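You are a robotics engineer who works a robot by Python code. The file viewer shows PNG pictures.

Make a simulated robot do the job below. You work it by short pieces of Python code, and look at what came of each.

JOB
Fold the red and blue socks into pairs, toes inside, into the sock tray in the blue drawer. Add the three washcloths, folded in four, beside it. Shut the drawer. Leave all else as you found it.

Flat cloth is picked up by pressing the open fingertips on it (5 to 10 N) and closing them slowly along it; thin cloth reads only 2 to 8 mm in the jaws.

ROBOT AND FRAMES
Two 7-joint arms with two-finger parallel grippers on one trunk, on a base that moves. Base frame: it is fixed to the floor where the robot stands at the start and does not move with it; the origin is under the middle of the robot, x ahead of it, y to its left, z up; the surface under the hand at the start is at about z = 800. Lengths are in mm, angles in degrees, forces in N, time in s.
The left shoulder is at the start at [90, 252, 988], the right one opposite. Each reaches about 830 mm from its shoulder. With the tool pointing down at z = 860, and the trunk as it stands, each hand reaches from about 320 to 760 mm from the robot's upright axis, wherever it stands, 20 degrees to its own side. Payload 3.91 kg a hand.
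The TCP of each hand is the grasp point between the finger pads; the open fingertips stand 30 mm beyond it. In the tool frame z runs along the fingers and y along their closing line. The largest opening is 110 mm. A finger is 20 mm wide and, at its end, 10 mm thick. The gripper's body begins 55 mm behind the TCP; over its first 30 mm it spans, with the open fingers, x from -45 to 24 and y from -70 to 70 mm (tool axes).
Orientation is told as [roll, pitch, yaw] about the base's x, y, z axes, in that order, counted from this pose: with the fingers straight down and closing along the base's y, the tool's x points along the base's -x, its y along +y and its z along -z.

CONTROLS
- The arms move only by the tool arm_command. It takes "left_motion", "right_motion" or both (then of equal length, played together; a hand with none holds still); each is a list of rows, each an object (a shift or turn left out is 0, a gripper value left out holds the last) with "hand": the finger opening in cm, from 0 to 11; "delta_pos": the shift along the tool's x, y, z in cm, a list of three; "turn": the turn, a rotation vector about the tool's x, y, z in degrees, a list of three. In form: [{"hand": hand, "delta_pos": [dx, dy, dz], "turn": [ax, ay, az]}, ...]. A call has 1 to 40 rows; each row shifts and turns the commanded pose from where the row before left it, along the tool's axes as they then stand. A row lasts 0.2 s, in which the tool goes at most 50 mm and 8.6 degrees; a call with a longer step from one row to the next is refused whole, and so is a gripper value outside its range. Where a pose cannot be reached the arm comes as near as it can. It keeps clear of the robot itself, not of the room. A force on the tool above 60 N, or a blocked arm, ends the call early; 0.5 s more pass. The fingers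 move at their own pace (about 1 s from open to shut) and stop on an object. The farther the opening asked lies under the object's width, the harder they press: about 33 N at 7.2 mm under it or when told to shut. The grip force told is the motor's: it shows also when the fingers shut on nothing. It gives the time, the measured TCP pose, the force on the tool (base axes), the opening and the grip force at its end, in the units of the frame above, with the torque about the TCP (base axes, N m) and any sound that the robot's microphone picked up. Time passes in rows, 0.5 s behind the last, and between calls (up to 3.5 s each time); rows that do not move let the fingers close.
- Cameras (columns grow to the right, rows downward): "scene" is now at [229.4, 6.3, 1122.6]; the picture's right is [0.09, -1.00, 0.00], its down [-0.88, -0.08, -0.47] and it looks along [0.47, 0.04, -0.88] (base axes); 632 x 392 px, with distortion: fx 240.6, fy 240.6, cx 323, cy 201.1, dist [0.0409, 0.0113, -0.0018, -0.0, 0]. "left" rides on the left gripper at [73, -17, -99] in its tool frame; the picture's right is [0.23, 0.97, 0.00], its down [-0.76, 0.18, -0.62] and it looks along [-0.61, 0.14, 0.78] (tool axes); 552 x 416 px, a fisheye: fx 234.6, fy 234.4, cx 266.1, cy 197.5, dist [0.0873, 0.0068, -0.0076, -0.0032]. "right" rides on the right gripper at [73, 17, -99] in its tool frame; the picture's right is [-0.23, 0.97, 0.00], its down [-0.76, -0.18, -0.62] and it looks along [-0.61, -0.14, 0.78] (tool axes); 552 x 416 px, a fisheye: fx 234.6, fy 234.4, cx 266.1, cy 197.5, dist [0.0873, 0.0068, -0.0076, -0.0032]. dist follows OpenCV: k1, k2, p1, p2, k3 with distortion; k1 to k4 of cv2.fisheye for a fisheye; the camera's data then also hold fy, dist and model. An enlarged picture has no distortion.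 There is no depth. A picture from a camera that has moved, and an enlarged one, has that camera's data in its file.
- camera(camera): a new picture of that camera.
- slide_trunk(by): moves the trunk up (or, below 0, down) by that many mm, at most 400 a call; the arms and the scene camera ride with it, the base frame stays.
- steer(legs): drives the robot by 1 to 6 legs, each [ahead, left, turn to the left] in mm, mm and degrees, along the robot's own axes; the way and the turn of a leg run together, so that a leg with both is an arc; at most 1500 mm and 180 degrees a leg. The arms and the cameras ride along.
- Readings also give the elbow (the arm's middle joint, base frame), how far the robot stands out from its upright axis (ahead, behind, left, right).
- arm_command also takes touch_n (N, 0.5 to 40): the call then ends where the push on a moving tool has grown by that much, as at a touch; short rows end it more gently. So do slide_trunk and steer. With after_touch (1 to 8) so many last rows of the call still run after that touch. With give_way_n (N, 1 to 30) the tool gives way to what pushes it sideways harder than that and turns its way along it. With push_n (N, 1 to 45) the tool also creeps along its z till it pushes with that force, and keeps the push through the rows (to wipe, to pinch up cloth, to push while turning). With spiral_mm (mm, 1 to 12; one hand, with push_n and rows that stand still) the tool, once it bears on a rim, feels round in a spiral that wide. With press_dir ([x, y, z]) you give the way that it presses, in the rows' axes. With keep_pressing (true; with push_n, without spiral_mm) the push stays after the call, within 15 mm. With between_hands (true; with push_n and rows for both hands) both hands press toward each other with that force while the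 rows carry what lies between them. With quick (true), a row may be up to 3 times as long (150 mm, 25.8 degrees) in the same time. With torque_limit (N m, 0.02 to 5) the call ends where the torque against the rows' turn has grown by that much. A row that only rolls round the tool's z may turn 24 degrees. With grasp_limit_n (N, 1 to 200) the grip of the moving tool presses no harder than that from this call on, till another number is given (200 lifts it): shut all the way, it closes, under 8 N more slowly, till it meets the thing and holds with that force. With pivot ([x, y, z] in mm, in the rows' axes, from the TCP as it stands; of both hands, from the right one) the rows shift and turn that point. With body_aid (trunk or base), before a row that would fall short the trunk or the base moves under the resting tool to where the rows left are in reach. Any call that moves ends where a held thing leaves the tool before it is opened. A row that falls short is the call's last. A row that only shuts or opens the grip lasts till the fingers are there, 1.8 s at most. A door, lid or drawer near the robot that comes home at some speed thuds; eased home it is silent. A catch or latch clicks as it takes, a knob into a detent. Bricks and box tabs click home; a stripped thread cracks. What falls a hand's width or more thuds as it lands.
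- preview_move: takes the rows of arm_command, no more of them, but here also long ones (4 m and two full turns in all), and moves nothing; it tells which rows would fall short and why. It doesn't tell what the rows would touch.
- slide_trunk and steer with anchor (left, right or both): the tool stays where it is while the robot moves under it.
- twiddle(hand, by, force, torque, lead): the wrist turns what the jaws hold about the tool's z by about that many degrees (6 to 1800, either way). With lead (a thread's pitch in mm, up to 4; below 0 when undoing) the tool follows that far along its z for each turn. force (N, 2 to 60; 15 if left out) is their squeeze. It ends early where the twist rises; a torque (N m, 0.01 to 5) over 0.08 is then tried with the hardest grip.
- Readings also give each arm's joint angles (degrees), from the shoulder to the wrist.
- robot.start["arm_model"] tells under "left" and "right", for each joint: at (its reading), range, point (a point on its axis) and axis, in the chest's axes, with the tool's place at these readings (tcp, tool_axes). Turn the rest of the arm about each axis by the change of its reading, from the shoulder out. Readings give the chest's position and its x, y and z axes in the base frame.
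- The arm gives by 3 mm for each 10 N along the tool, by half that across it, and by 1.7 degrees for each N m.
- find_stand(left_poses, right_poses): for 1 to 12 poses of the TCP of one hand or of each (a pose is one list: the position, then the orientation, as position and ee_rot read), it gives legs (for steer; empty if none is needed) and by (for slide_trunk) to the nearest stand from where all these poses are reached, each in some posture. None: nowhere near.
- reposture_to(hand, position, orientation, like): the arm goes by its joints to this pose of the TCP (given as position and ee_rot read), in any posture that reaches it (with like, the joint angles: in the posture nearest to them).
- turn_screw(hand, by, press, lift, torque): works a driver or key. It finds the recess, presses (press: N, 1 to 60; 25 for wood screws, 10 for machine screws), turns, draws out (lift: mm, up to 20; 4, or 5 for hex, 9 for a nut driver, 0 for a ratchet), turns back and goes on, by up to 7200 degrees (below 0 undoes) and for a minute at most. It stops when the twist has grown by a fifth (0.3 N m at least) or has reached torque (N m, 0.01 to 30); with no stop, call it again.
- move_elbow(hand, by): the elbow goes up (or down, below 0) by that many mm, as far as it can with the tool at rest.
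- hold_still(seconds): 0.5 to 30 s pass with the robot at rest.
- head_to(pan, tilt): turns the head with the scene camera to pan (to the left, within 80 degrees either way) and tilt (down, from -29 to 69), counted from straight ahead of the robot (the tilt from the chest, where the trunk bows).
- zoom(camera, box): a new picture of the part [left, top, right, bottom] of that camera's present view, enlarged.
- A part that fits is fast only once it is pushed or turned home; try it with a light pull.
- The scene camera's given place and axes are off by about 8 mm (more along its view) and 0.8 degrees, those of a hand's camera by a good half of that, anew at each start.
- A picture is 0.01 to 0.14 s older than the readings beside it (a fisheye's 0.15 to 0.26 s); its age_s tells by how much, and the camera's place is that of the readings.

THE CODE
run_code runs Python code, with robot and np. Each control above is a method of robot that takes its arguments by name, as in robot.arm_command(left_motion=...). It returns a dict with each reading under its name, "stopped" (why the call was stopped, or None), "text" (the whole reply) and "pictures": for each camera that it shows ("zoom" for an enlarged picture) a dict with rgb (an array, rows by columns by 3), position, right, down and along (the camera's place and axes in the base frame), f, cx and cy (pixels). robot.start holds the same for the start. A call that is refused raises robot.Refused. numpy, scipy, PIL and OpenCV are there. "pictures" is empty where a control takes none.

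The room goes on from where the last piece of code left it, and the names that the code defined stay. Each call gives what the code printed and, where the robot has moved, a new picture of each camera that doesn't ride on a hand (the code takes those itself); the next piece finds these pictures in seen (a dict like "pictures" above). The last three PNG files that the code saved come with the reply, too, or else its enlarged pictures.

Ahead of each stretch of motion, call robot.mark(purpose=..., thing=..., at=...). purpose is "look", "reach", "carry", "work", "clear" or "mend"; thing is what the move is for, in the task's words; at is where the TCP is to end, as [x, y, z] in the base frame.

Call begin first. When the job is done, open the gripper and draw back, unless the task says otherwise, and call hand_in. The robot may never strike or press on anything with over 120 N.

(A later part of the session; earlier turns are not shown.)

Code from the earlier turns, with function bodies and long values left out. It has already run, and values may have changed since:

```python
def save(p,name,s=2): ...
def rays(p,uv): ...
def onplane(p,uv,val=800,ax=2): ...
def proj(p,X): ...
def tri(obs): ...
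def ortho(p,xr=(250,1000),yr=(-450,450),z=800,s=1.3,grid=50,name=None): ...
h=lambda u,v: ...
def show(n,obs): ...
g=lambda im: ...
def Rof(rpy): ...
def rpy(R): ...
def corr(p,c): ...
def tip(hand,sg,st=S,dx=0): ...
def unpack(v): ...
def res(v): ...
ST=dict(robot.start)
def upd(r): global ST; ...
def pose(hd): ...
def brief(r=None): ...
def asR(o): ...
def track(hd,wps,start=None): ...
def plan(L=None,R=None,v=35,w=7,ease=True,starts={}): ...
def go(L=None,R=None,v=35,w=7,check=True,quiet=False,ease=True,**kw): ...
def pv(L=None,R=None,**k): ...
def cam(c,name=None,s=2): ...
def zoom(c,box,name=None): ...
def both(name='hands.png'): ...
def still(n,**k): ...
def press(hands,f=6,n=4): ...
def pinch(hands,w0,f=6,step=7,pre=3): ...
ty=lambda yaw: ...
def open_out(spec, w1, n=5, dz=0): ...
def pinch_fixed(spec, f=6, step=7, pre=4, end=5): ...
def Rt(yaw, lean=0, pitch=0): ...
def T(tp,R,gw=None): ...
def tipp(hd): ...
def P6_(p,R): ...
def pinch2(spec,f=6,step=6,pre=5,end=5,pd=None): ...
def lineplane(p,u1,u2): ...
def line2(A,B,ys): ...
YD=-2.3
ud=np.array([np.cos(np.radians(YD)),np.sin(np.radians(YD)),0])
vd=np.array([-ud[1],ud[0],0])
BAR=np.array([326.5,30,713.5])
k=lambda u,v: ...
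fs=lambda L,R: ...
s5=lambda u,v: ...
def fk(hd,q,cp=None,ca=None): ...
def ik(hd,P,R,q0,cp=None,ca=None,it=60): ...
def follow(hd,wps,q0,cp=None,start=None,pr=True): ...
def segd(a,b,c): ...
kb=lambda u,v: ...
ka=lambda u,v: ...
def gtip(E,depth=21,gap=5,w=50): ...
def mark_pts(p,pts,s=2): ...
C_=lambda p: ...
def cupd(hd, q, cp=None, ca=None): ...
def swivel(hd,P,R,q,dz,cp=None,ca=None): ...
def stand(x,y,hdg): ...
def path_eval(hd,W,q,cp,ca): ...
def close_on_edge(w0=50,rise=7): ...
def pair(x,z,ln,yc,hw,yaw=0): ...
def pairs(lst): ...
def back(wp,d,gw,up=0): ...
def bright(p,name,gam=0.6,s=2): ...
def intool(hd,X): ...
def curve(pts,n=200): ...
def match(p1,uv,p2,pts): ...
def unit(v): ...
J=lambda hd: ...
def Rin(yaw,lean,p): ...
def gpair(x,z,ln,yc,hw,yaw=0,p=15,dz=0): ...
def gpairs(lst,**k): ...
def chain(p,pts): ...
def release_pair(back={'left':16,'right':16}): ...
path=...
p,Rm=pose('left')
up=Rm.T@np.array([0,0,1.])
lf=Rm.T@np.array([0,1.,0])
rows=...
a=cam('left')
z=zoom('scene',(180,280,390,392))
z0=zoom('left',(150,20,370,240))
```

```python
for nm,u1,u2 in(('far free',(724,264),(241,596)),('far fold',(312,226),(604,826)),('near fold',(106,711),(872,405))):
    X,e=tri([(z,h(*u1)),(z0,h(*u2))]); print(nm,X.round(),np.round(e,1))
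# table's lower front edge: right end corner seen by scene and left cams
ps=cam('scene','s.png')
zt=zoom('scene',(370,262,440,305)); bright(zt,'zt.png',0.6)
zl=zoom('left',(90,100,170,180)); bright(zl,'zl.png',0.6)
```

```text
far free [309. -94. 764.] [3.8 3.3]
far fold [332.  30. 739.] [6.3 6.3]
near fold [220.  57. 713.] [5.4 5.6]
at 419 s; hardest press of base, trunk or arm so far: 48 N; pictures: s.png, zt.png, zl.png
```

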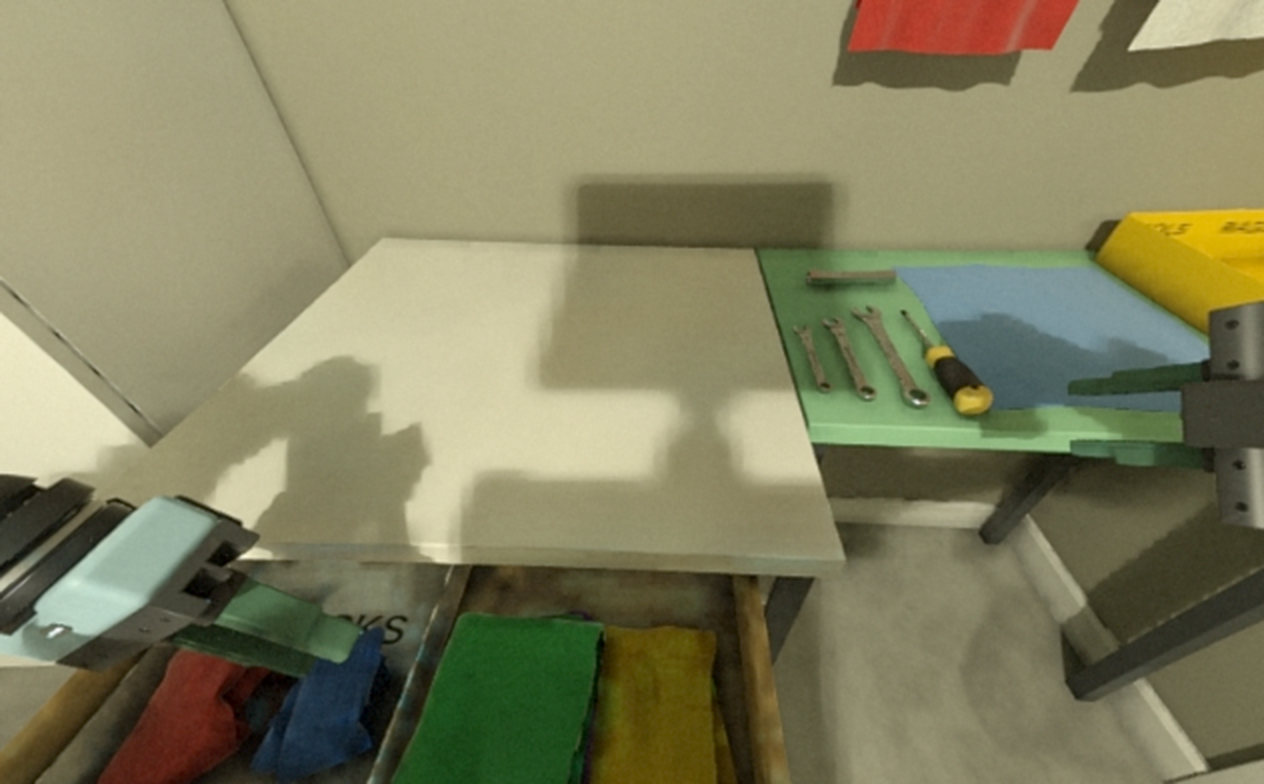

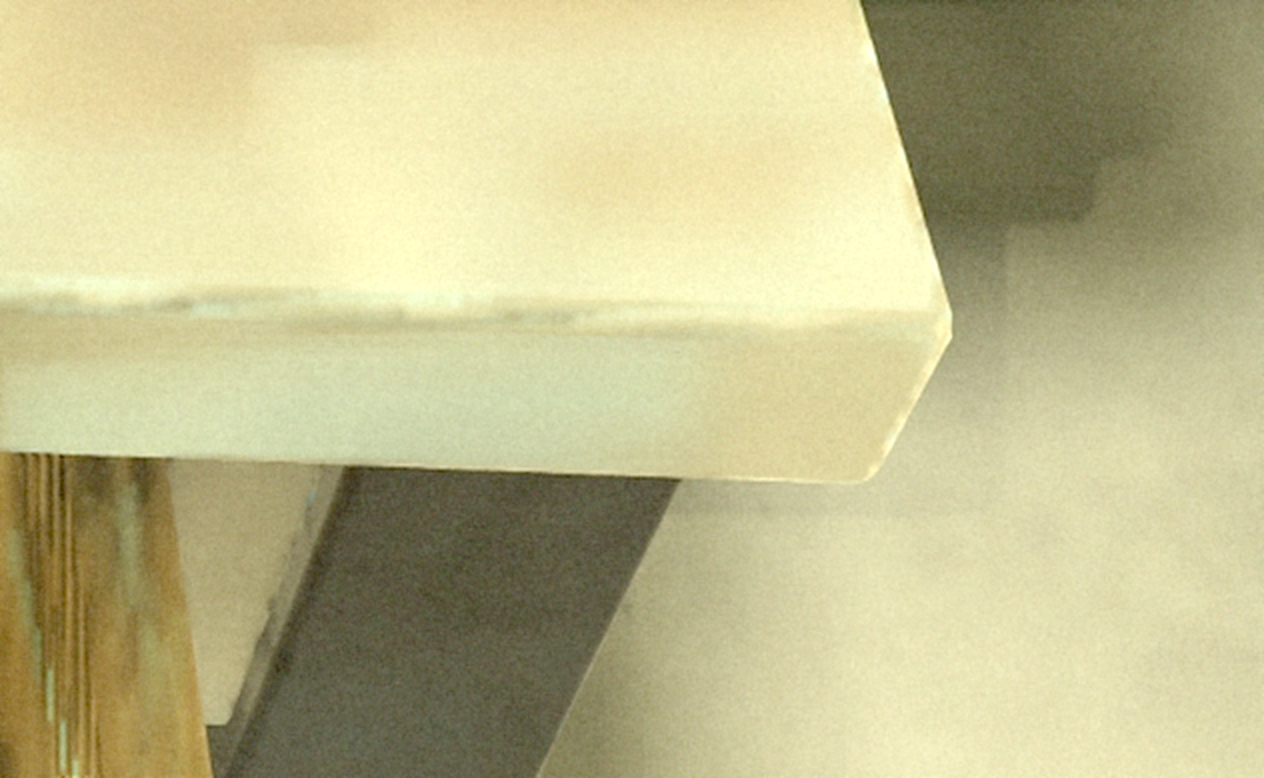

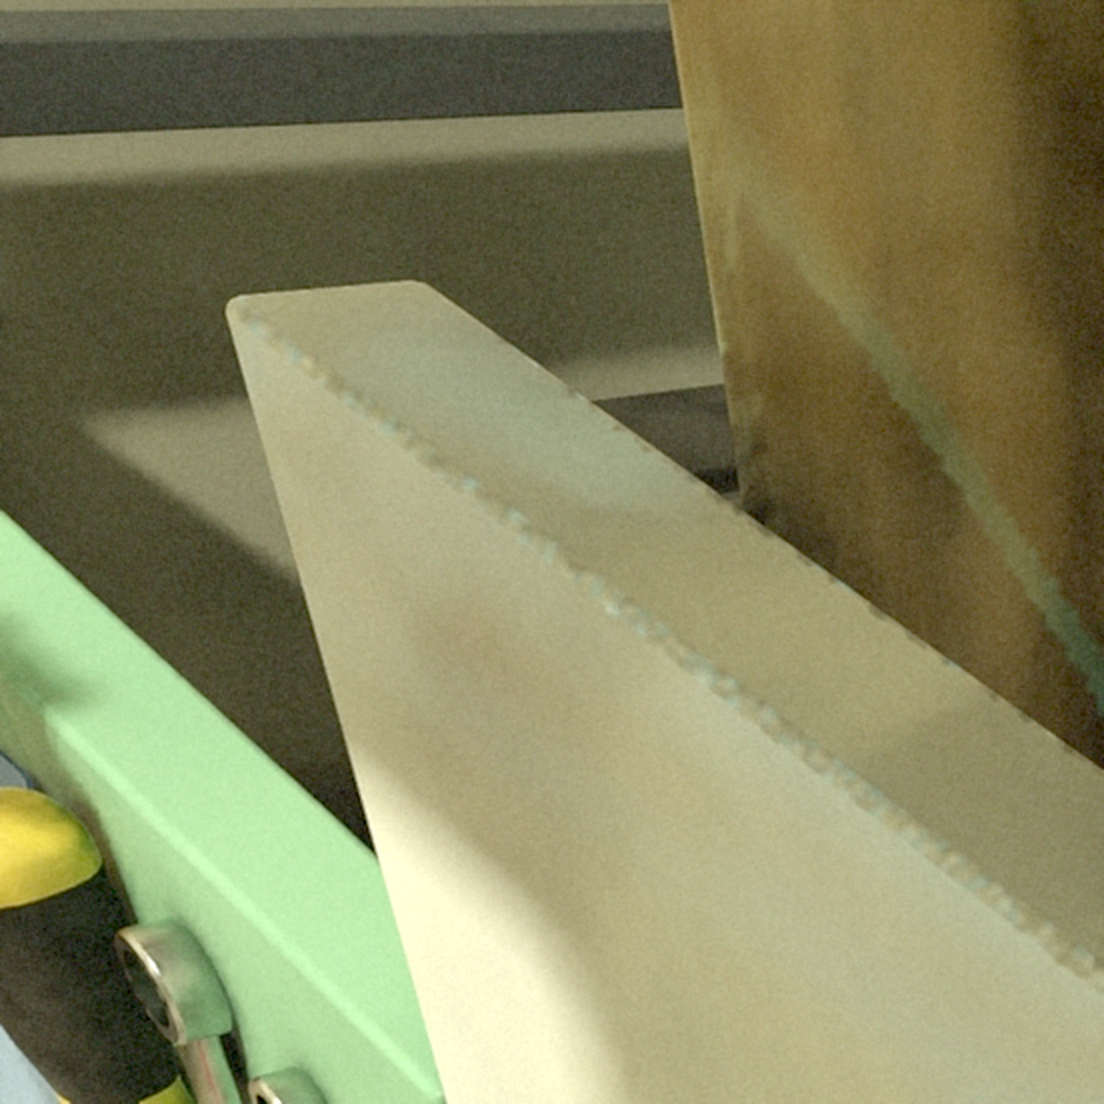

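```python
print('under',tri([(zt,h(872,481)),(zl,h(420,281))]),'top',tri([(zt,h(948,322)),(zl,h(230,303))]))
zg=zoom('scene',(275,295,325,335)); bright(zg,'zg.png',0.6)
zg2=zoom('left',(170,95,220,145)); bright(zg2,'zg2.png',0.6)
b=cam('right'); bright(b,'r.png',0.6)
```

```text
under (array([ 347.1, -294.9,  774.2]), [16.222395029691345, 9.005571929008068]) top (array([ 347.9, -294.8,  801.6]), [15.861112913139511, 8.9186979179463])
at 419 s; hardest press of base, trunk or arm so far: 48 N; pictures: zg.png, zg2.png, r.png
```

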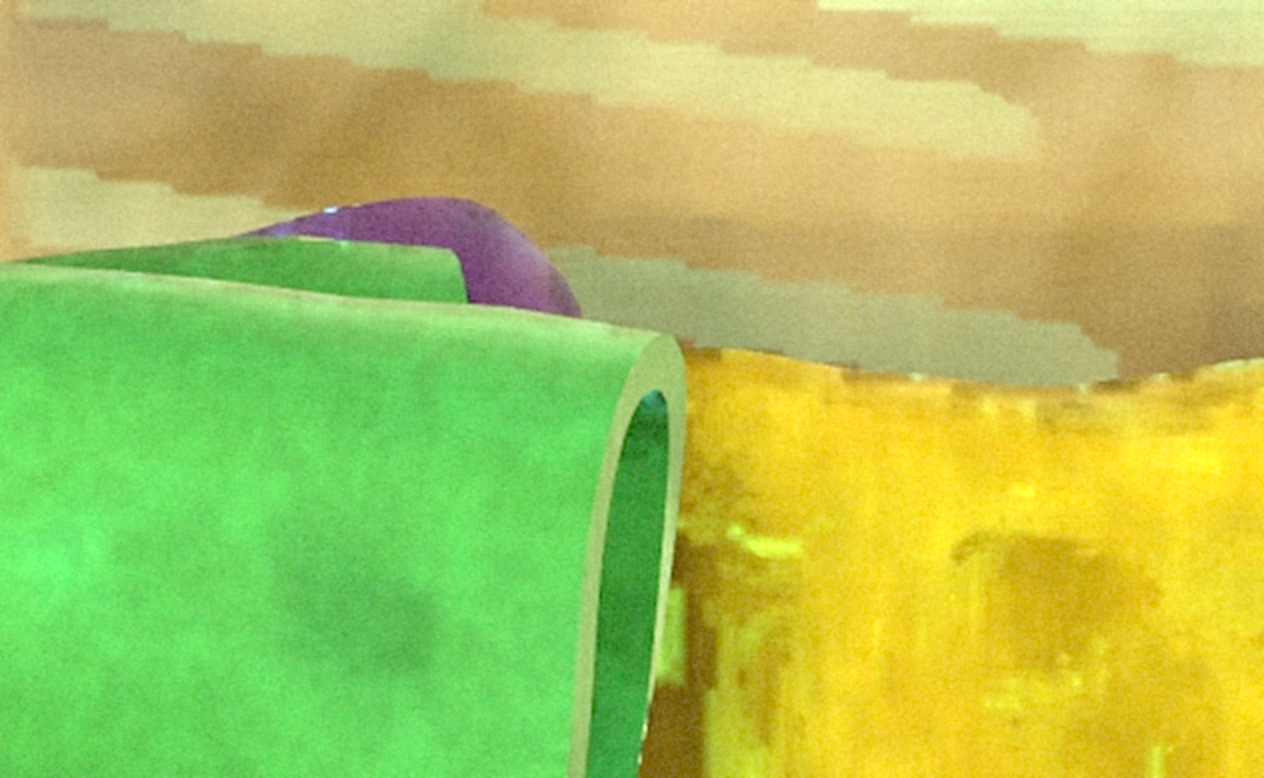

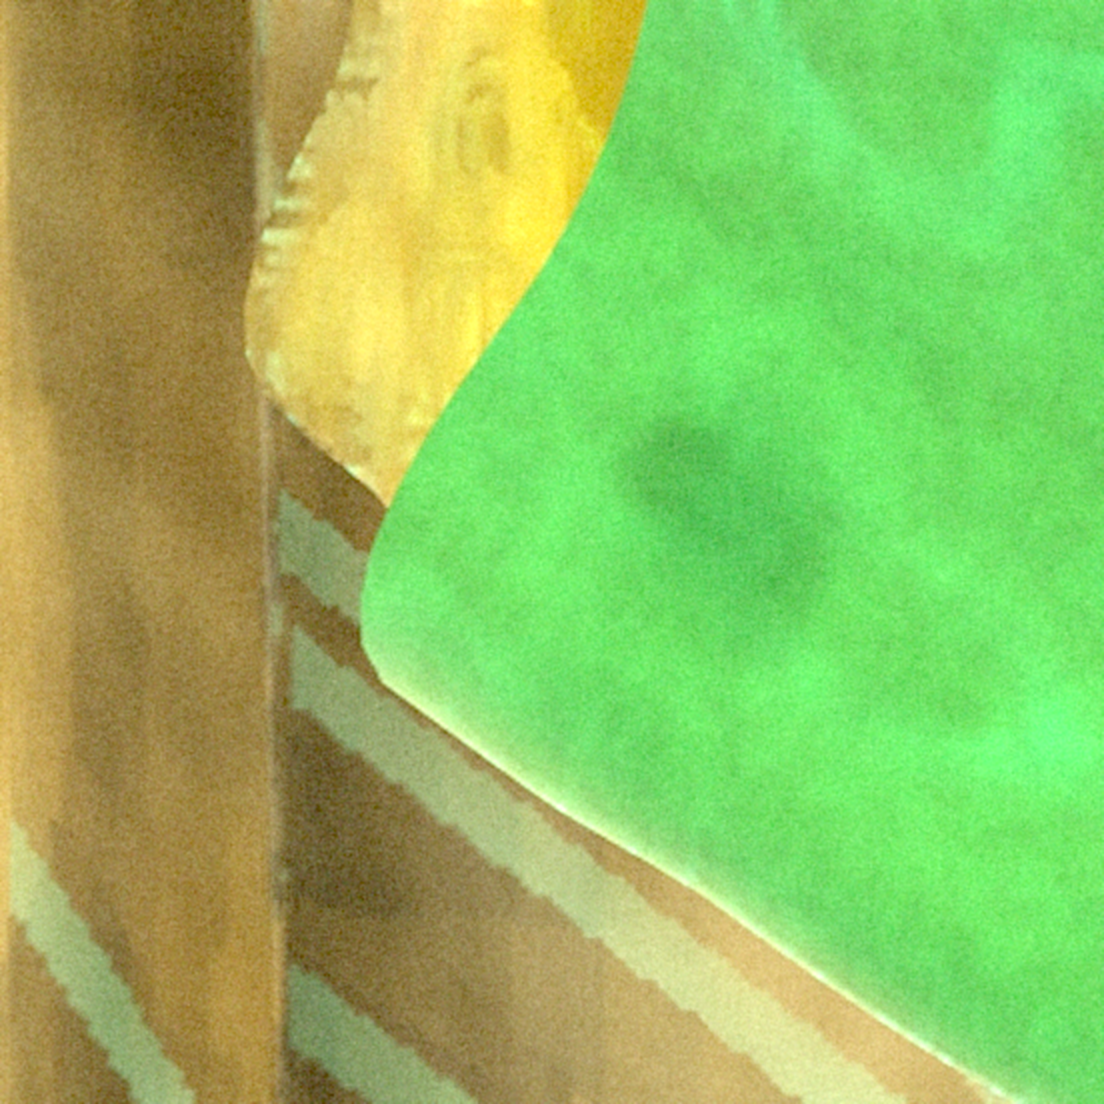

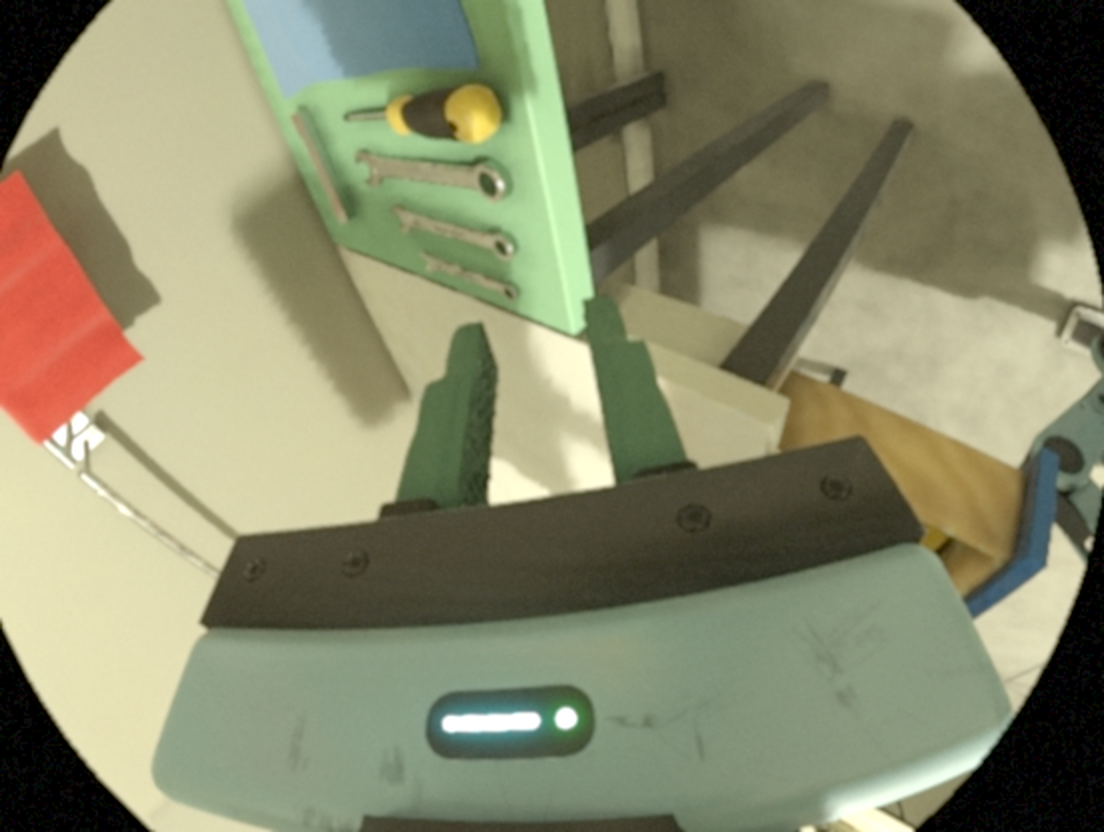

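```python
edge0=[(316,140),(309,220),(310,300),(312,380),(303,450),(285,510),(258,555),(241,590)]
for uv in[(612,770),(630,680),(655,600),(675,520),(693,440),(703,360),(712,290)]:
    (X,e),q=match(z,uv,z0,edge0); print('free edge',X.round(),np.round(e,1),q.round())
far0=[(241,600),(330,662),(420,720),(505,775),(590,824)]
for uv in[(690,254),(600,246),(500,236),(400,228)]:
    (X,e),q=match(z,uv,z0,far0); print('far edge',X.round(),np.round(e,1),q.round())
# right wall: top inner edge and floor line
print('wall top',match(z,(1215,300),a,[(286,30),(280,120),(278,200),(280,260)])[0], match(z,(1175,300),a,[(286,30),(280,120),(278,200),(280,260)])[0])
print('floor line',match(z,(1147,400),z0,[(207,50),(210,300),(215,550),(220,740)])[0])
print('yellow far corner',tri([(z,h(1062,284)),(z0,h(213,535))]))
zw=zoom('scene',(345,280,405,392)); bright(zw,'zw.png',0.6)
zw2=zoom('left',(125,0,205,150)); bright(zw2,'zw2.png',0.6)
```

```text
free edge [200. -76. 754.] [0.3 0.2] [316. 140.]
free edge [216. -78. 754.] [0.  0.1] [309. 226.]
free edge [233. -82. 750.] [0.1 0.1] [310. 303.]
free edge [250. -85. 747.] [0.3 0.2] [312. 378.]
free edge [269. -88. 747.] [0.2 0.1] [303. 448.]
free edge [286. -89. 753.] [0.1 0.1] [284. 512.]
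free edge [301. -91. 762.] [0.1 0.1] [253. 565.]
far edge [307. -85. 771.] [1.2 1.1] [241. 600.]
far edge [306. -62. 775.] [0.1 0.1] [282. 629.]
far edge [309. -35. 775.] [0.1 0.1] [353. 677.]
far edge [312.  -7. 773.] [0. 0.] [432. 727.]
wall top (array([ 298.9, -226.3,  760.6]), [0.21689408118824846, 0.09048879518132048]) (array([ 296.5, -214.3,  766.4]), [0.22483159059249289, 0.09381298086601322])
floor line (array([ 300.5, -219. ,  683.4]), [0.3650398176046523, 0.3235817391264155])
yellow far corner (array([ 329.3, -193.8,  702.5]), [3.9525374018111443, 2.9465126518328493])
at 419 s; hardest press of base, trunk or arm so far: 48 N; pictures: zw.png, zw2.png
```

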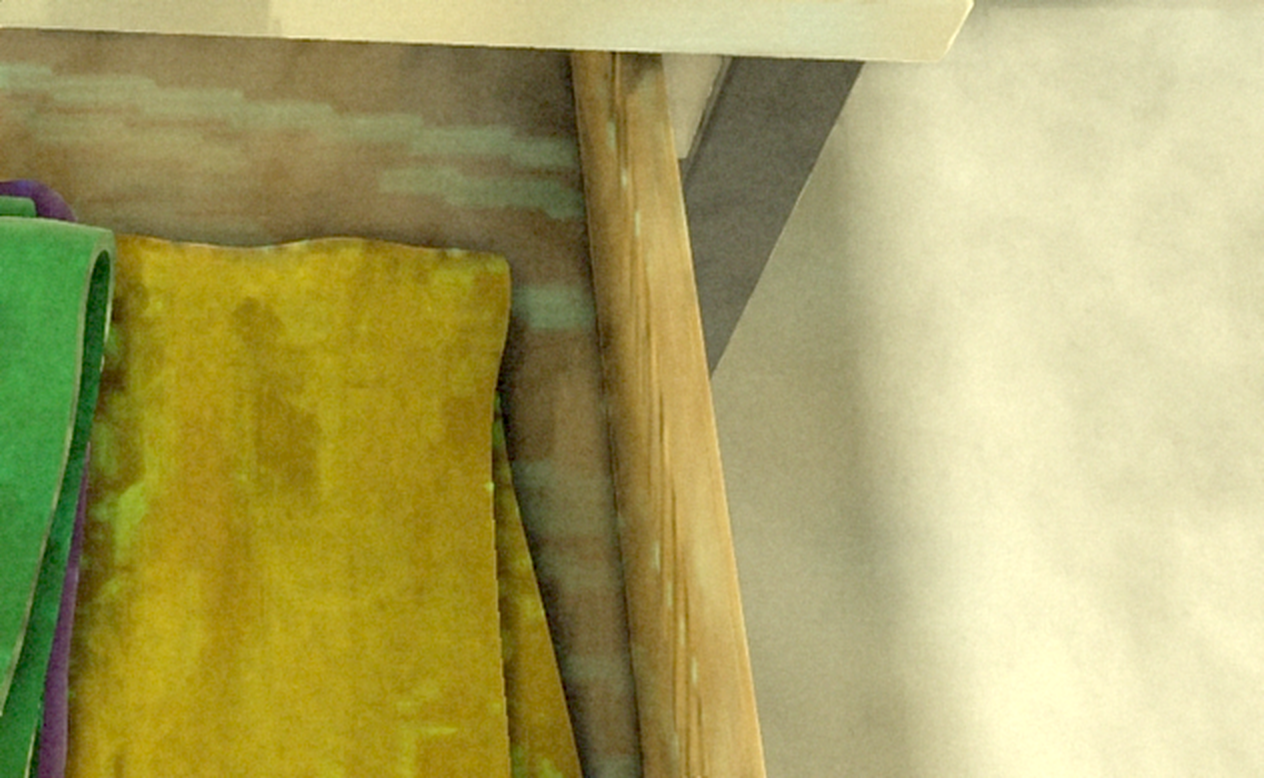

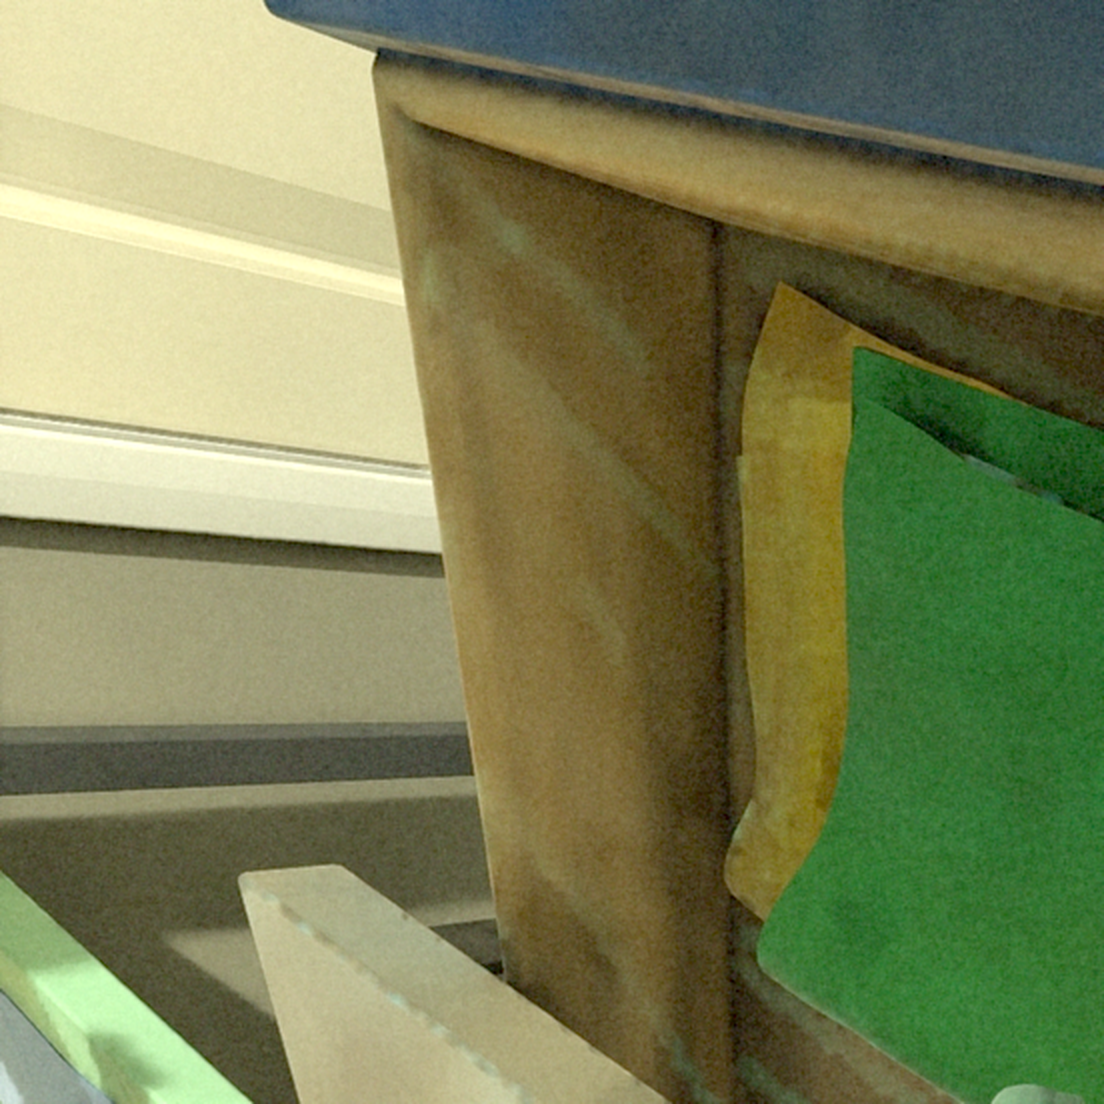

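```python
print(ud,vd,YD,BAR)
d=np.array([-172,0,0.])
W=[T(np.array([105,50,805])-d,Rt(YD,12,8),10),T(np.array([122,39,743])-d,Rt(YD,0,12),0)]
pv(L=W); 
W2=[T(np.array([240,34,743])-d,Rt(YD,0,20),0),T(np.array([356,30,743])-d,Rt(YD,0,28),0)]
pv(L=W+W2)
```

```text
[ 1. -0.  0.] [0. 1. 0.] -2.3 [326.5  30.  713.5]
7 rows: every row is in reach
14 rows: every row is in reach
at 419 s; hardest press of base, trunk or arm so far: 48 N; pictures: scene
```

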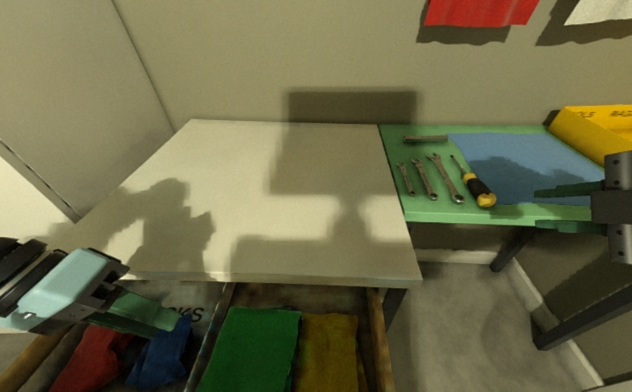

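```python
robot.mark(purpose='reach',thing='blue drawer',at=[114,39,772])
r=upd(robot.steer(legs=[[-172,0,0]])); brief()
if not r['stopped']:
    r=go(L=[T([105,50,800],Rt(YD,12,8),10),T([120,39,752],Rt(YD,0,12),0)],v=[22,14])
a=cam('left'); bright(a,'l.png',0.7); ps=cam('scene','s.png')
```

```text
t 421.2 stopped: None base [-285.9, -122.5, -0.5] chest [-212.0, -122.5, 1000.9]
  left [95.0, 96.4, 851.5] [-38.0, 0.0, -2.2] F [-0.4, -0.1, -0.1] w 34.3 gf 0.0 elb [-98.0, 448.9, 971.0] q [110, 78, -69, 134, 114, -65, 49]
  right [195.9, -441.6, 945.3] [-45.5, -4.0, 93.8] F [-0.4, 0.5, -0.8] w 30.4 gf 0.1 elb [-118.9, -698.9, 1005.0] q [133, 81, -77, 138, 70, -73, -32]
  >> hardest press of base, trunk or arm so far: 48 N
  >> stops so far: 1
t 423.4 stopped: None base [-286.4, -122.5, -0.5] chest [-212.2, -122.5, 1001.4]
  left [113.4, 39.4, 781.6] [0.1, -11.9, -2.4] F [-0.6, -0.4, -0.1] w 0.0 gf 24.1 elb [54.0, 347.9, 949.9] q [116, 46, -85, 138, 72, -94, 89]
  right [195.8, -441.6, 945.1] [-45.4, -4.0, 93.8] F [-0.2, 0.7, -0.9] w 30.4 gf 0.0 elb [-120.1, -698.9, 1005.0] q [133, 81, -77, 138, 70, -73, -32]
  >> left joints allow a turn about the tool's z of: [260.0, -90.0]
  >> hardest press of base, trunk or arm so far: 48 N
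  >> stops so far: 1
at 423 s; hardest press of base, trunk or arm so far: 48 N; pictures: scene, l.png, s.png
```

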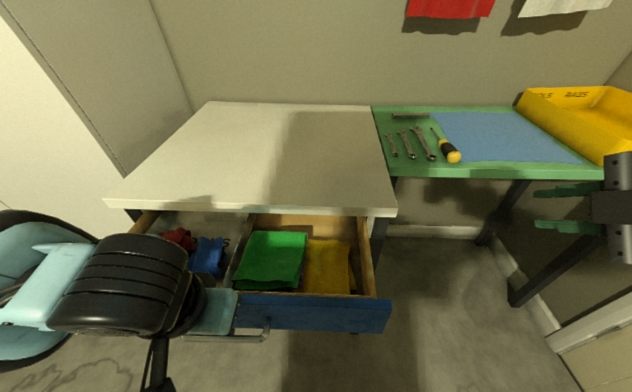

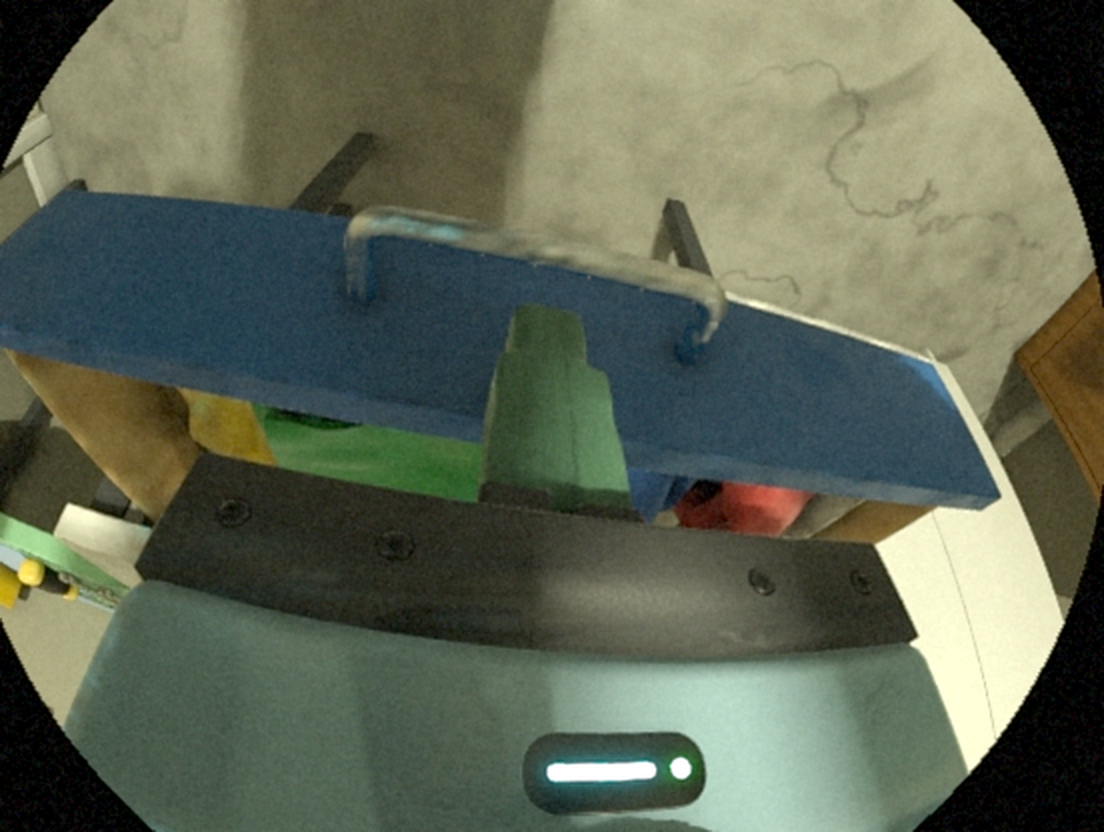

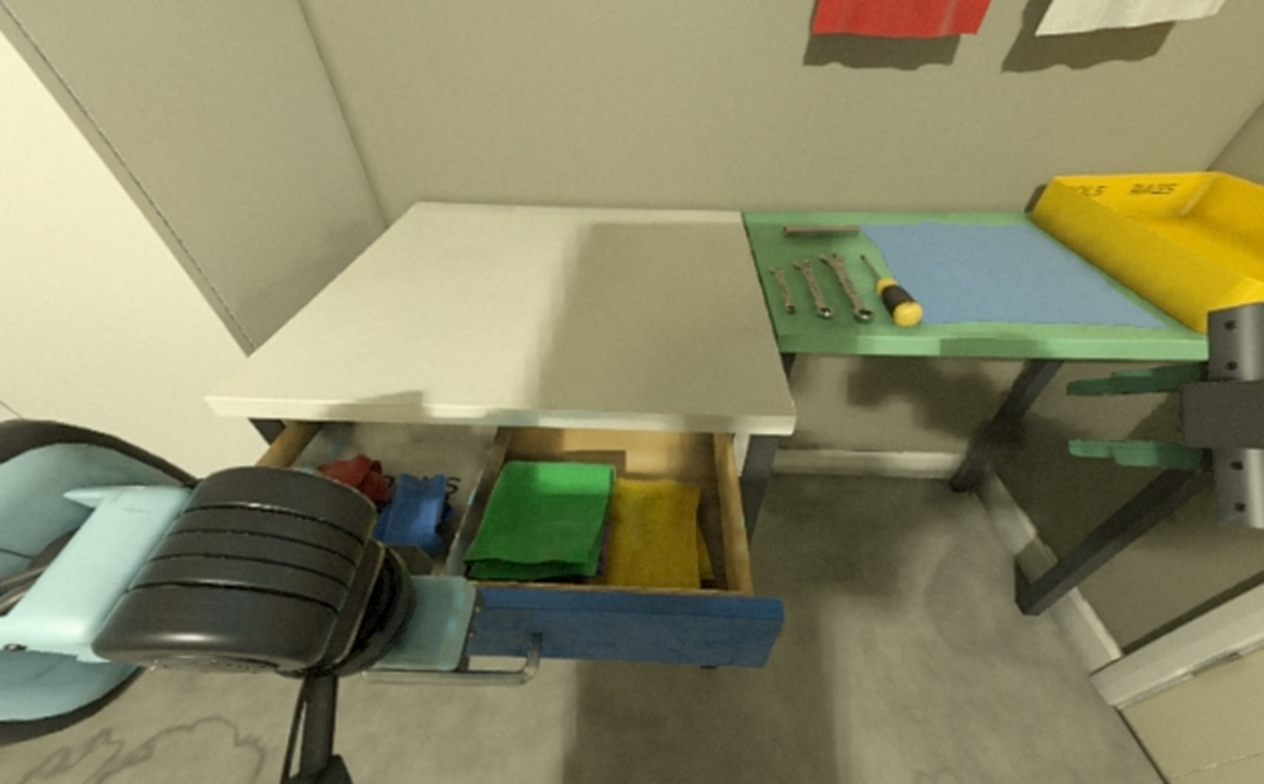

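```python
z2=zoom('scene',(222,205,382,305)); bright(z2,'z.png',0.6)
zs2=zoom('scene',(150,205,250,285)); bright(zs2,'zs2.png',0.6)
```

```text
at 423 s; hardest press of base, trunk or arm so far: 48 N; pictures: z.png, zs2.png
```

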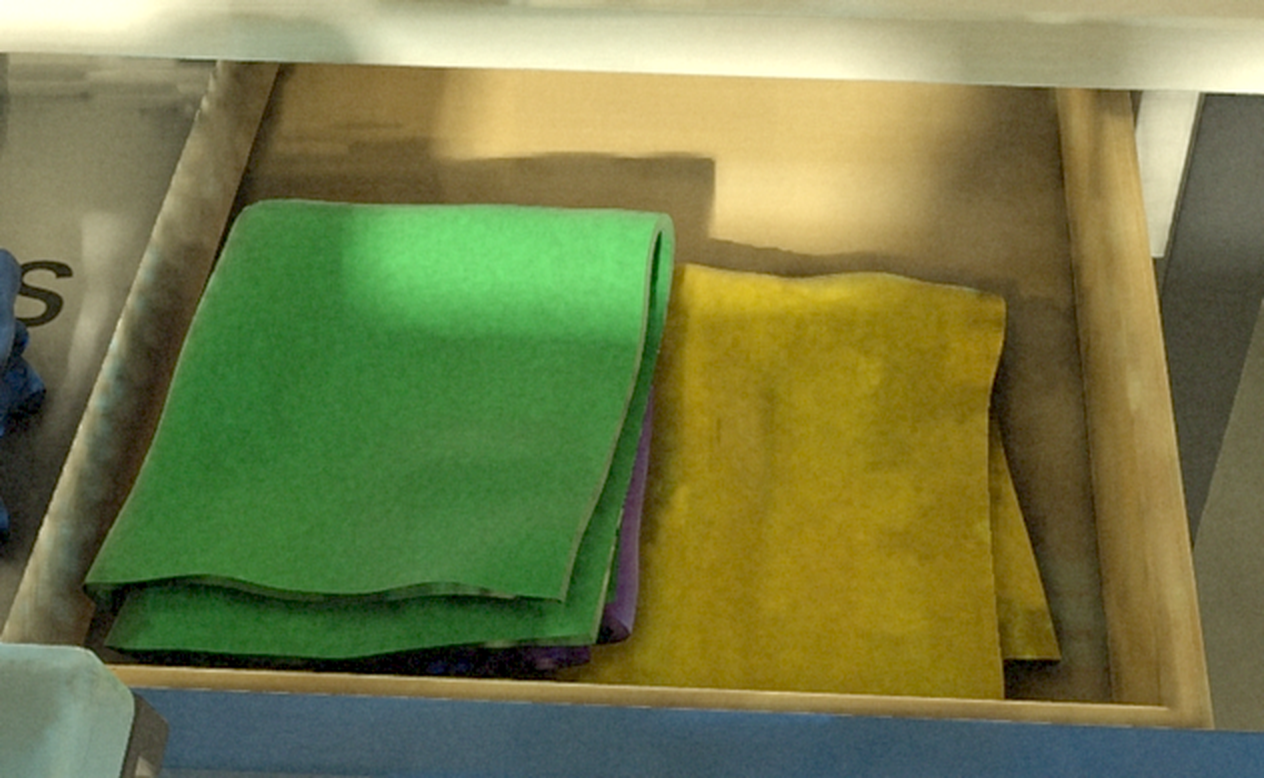

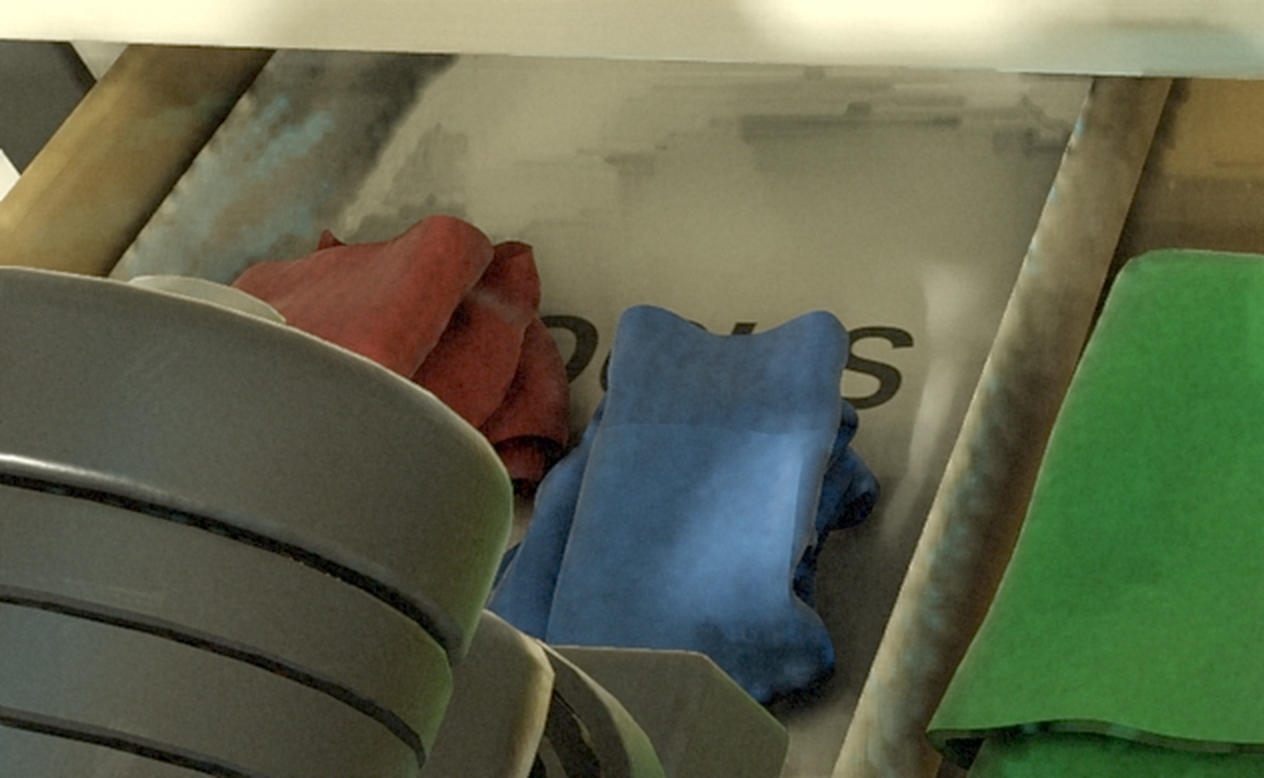

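```python
robot.mark(purpose='work',thing='blue drawer',at=[340,30,770])
r=go(L=[T([134,38.5,744],Rt(YD,0,12),0),T([245,34,743],Rt(YD,0,20),0)],v=[7,13])
print(r['text'][-400:])
z2=zoom('scene',(222,195,382,295)); bright(z2,'z.png',0.6)
```

```text
t 426.2 stopped: None base [-286.4, -122.5, -0.5] chest [-212.4, -122.5, 1000.8]
  left [233.6, 34.9, 770.1] [0.1, -19.6, -2.2] F [-4.5, -1.0, -1.6] w 0.0 gf 23.9 elb [68.9, 329.0, 944.1] q [116, 42, -86, 119, 63, -86, 75]
  right [195.5, -441.6, 945.3] [-45.5, -4.0, 93.8] F [-0.3, 0.5, -0.8] w 30.4 gf 0.0 elb [-118.9, -698.9, 1005.0] q [133, 81, -77, 138, 70, -73, -32]
  >> left joints allow a turn about the tool's z of: [260.0, -120.0]
  >> hardest press of base, trunk or arm so far: 48 N
  >> stops so far: 1
w a turn about the tool's z of: [260.0, -120.0]
trunk travel left (down, up): [-248.0, 266.0]
robot x, y, heading: [-286.4, -122.5, -0.5]
stands out: [540.0, 320.0, 520.0, 640.0]
chest position: [-212.4, -122.5, 1000.8]
chest axes: [[0.8058, -0.0025, -0.5922], [0.0031, 1.0, 0.0], [0.5922, -0.0018, 0.8058]]
head pan, tilt: [0.0, 42.0]
hardest press of base, trunk or arm so far: 48 N
stops so far: 1
at 426 s; hardest press of base, trunk or arm so far: 48 N; pictures: scene, z.png
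```

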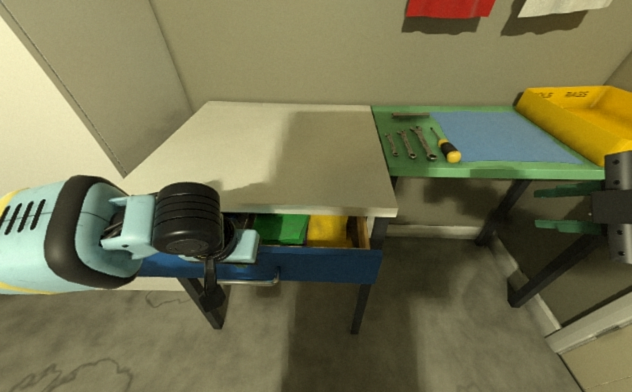

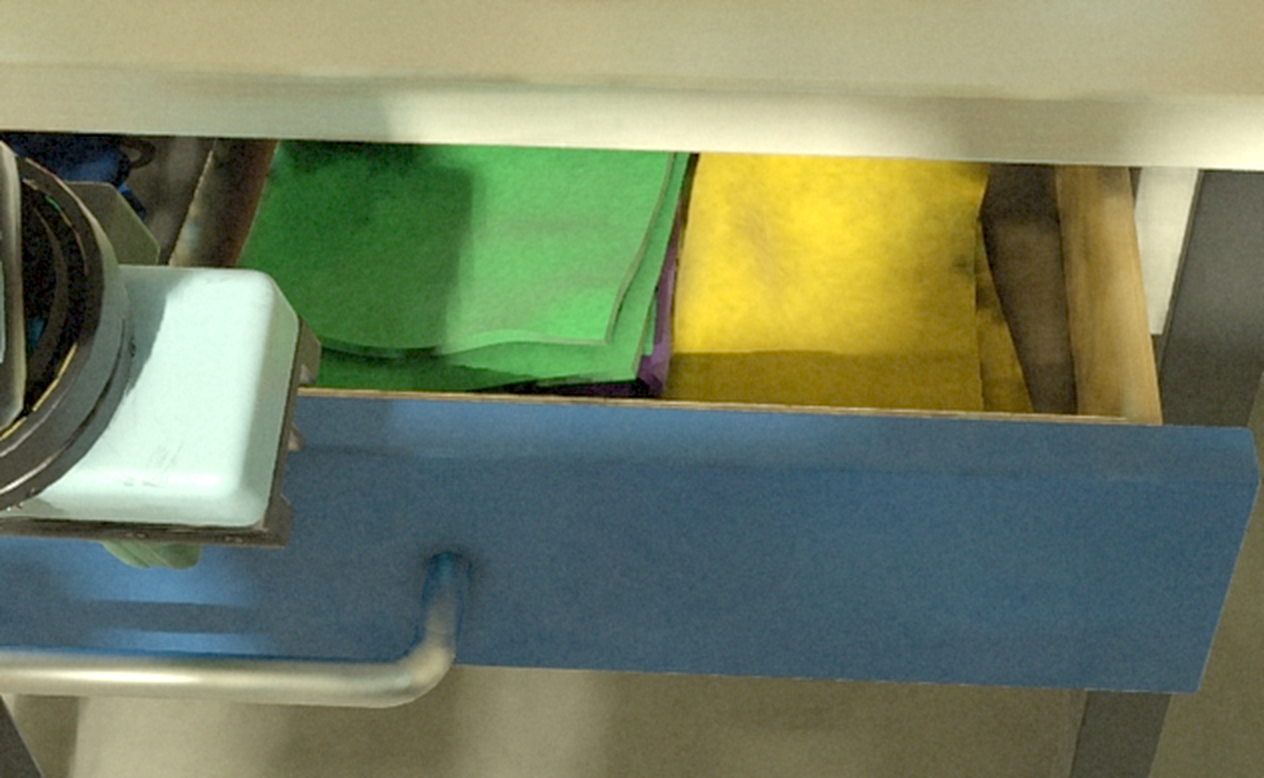

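```python
r=go(L=[T([336,31,743],Rt(YD,0,32),0)],v=13,quiet=True); print(ST['left_contact_force'],r['stopped'])
r=go(L=[T([368,29.7,743],Rt(YD,0,32),0)],v=3,touch_n=9,ease=False)
print(r['stopped'], tipp('left')); print([l for l in r['text'].split('\n') if 'sound' in l.lower() or 'click' in l.lower()])
z2=zoom('scene',(100,170,410,300)); bright(z2,'z.png',0.7)
```

```text
[-2.2, -0.7, -0.7] None
t 431.1 stopped: stopped in row 10 (left hand): the force on the tool changed by as much as was asked; the commanded pose now lies on the row's line, as far along as the tool got base [-286.4, -122.5, -0.5] chest [-212.4, -122.7, 1001.3]
  left [339.0, 30.3, 769.2] [0.1, -31.8, -2.7] F [-4.8, 0.4, 0.6] w 0.0 gf 24.3 elb [85.9, 302.9, 941.0] q [116, 37, -87, 102, 52, -75, 67]
  right [195.4, -441.7, 945.3] [-45.5, -4.0, 93.8] F [-0.5, 0.6, -0.7] w 30.4 gf 0.1 elb [-120.1, -699.0, 1005.2] q [133, 81, -77, 138, 70, -73, -32]
  >> left joints allow a turn about the tool's z of: [260.0, -170.0]
  >> heard: thud
  >> hardest press of base, trunk or arm so far: 48 N
  >> stops so far: 1
  >> stopped in row 10 (left hand): the force on the tool changed by as much as was asked; the commanded pose now lies on the row's line, as far along as the tool got
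stopped in row 10 (left hand): the force on the tool changed by as much as was asked; the commanded pose now lies on the row's line, as far along as the tool got [354.8  29.6 743.7]
[]
at 431 s; hardest press of base, trunk or arm so far: 48 N; pictures: scene, z.png
```

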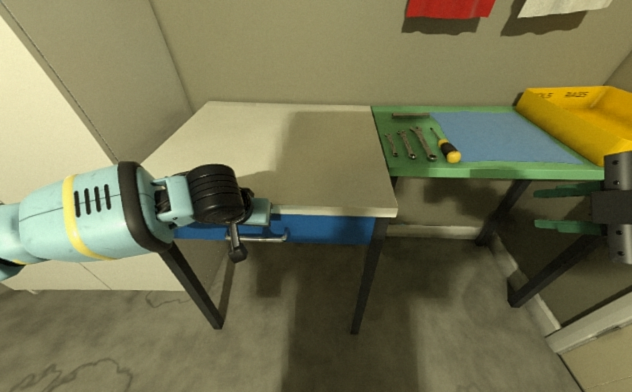

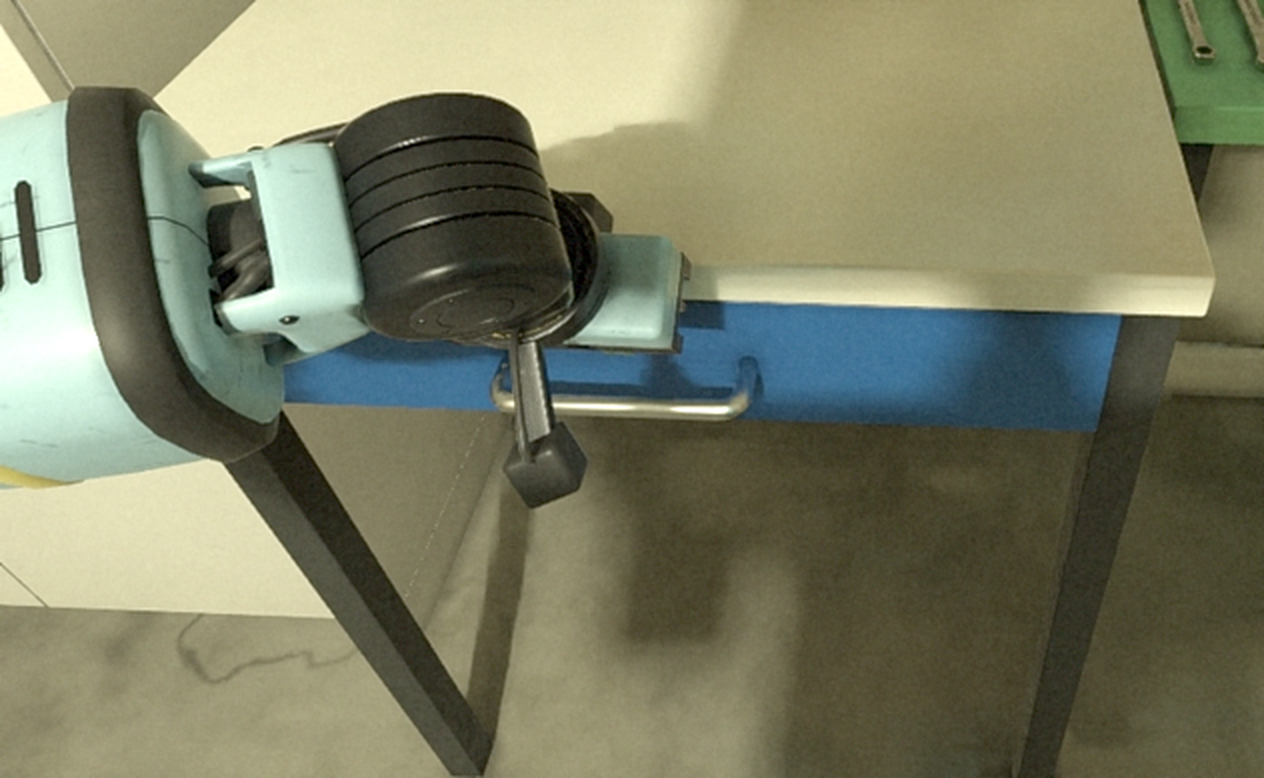

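```python
print([l for l in r['text'].split('\n') if 'heard' in l])
robot.mark(purpose='clear',thing='blue drawer',at=[215,130,880])
r=go(L=[T([320,35,765],Rt(YD,0,32),10),T([230,130,855],Rt(YD,0,30),60)],R=[(pose('right')[0],None,40),(pose('right')[0],None,60)],v=[12,28])
ps=cam('scene','s.png'); z2=zoom('scene',(100,190,410,380)); bright(z2,'z.png',0.6); a=cam('left'); bright(a,'l.png',0.7)
```

```text
['heard: thud']
t 433.6 stopped: None base [-286.4, -122.5, -0.5] chest [-212.2, -122.4, 1002.0]
  left [214.8, 130.6, 879.6] [-0.5, -30.6, -2.2] F [-0.2, -0.4, -0.4] w 60.5 gf 0.1 elb [-13.9, 410.0, 991.0] q [124, 62, -77, 132, 69, -86, 66]
  right [195.6, -441.7, 945.0] [-45.5, -4.0, 93.8] F [-0.4, 0.6, -0.9] w 60.5 gf 0.0 elb [-119.9, -699.1, 1006.0] q [133, 81, -77, 138, 70, -73, -32]
  >> left joints allow a turn about the tool's z of: [240.0, -110.0]
  >> right joints allow a turn about the tool's z of: [200.0, -140.0]
  >> hardest press of base, trunk or arm so far: 48 N
  >> stops so far: 1
at 434 s; hardest press of base, trunk or arm so far: 48 N; pictures: scene, s.png, z.png, l.png
```

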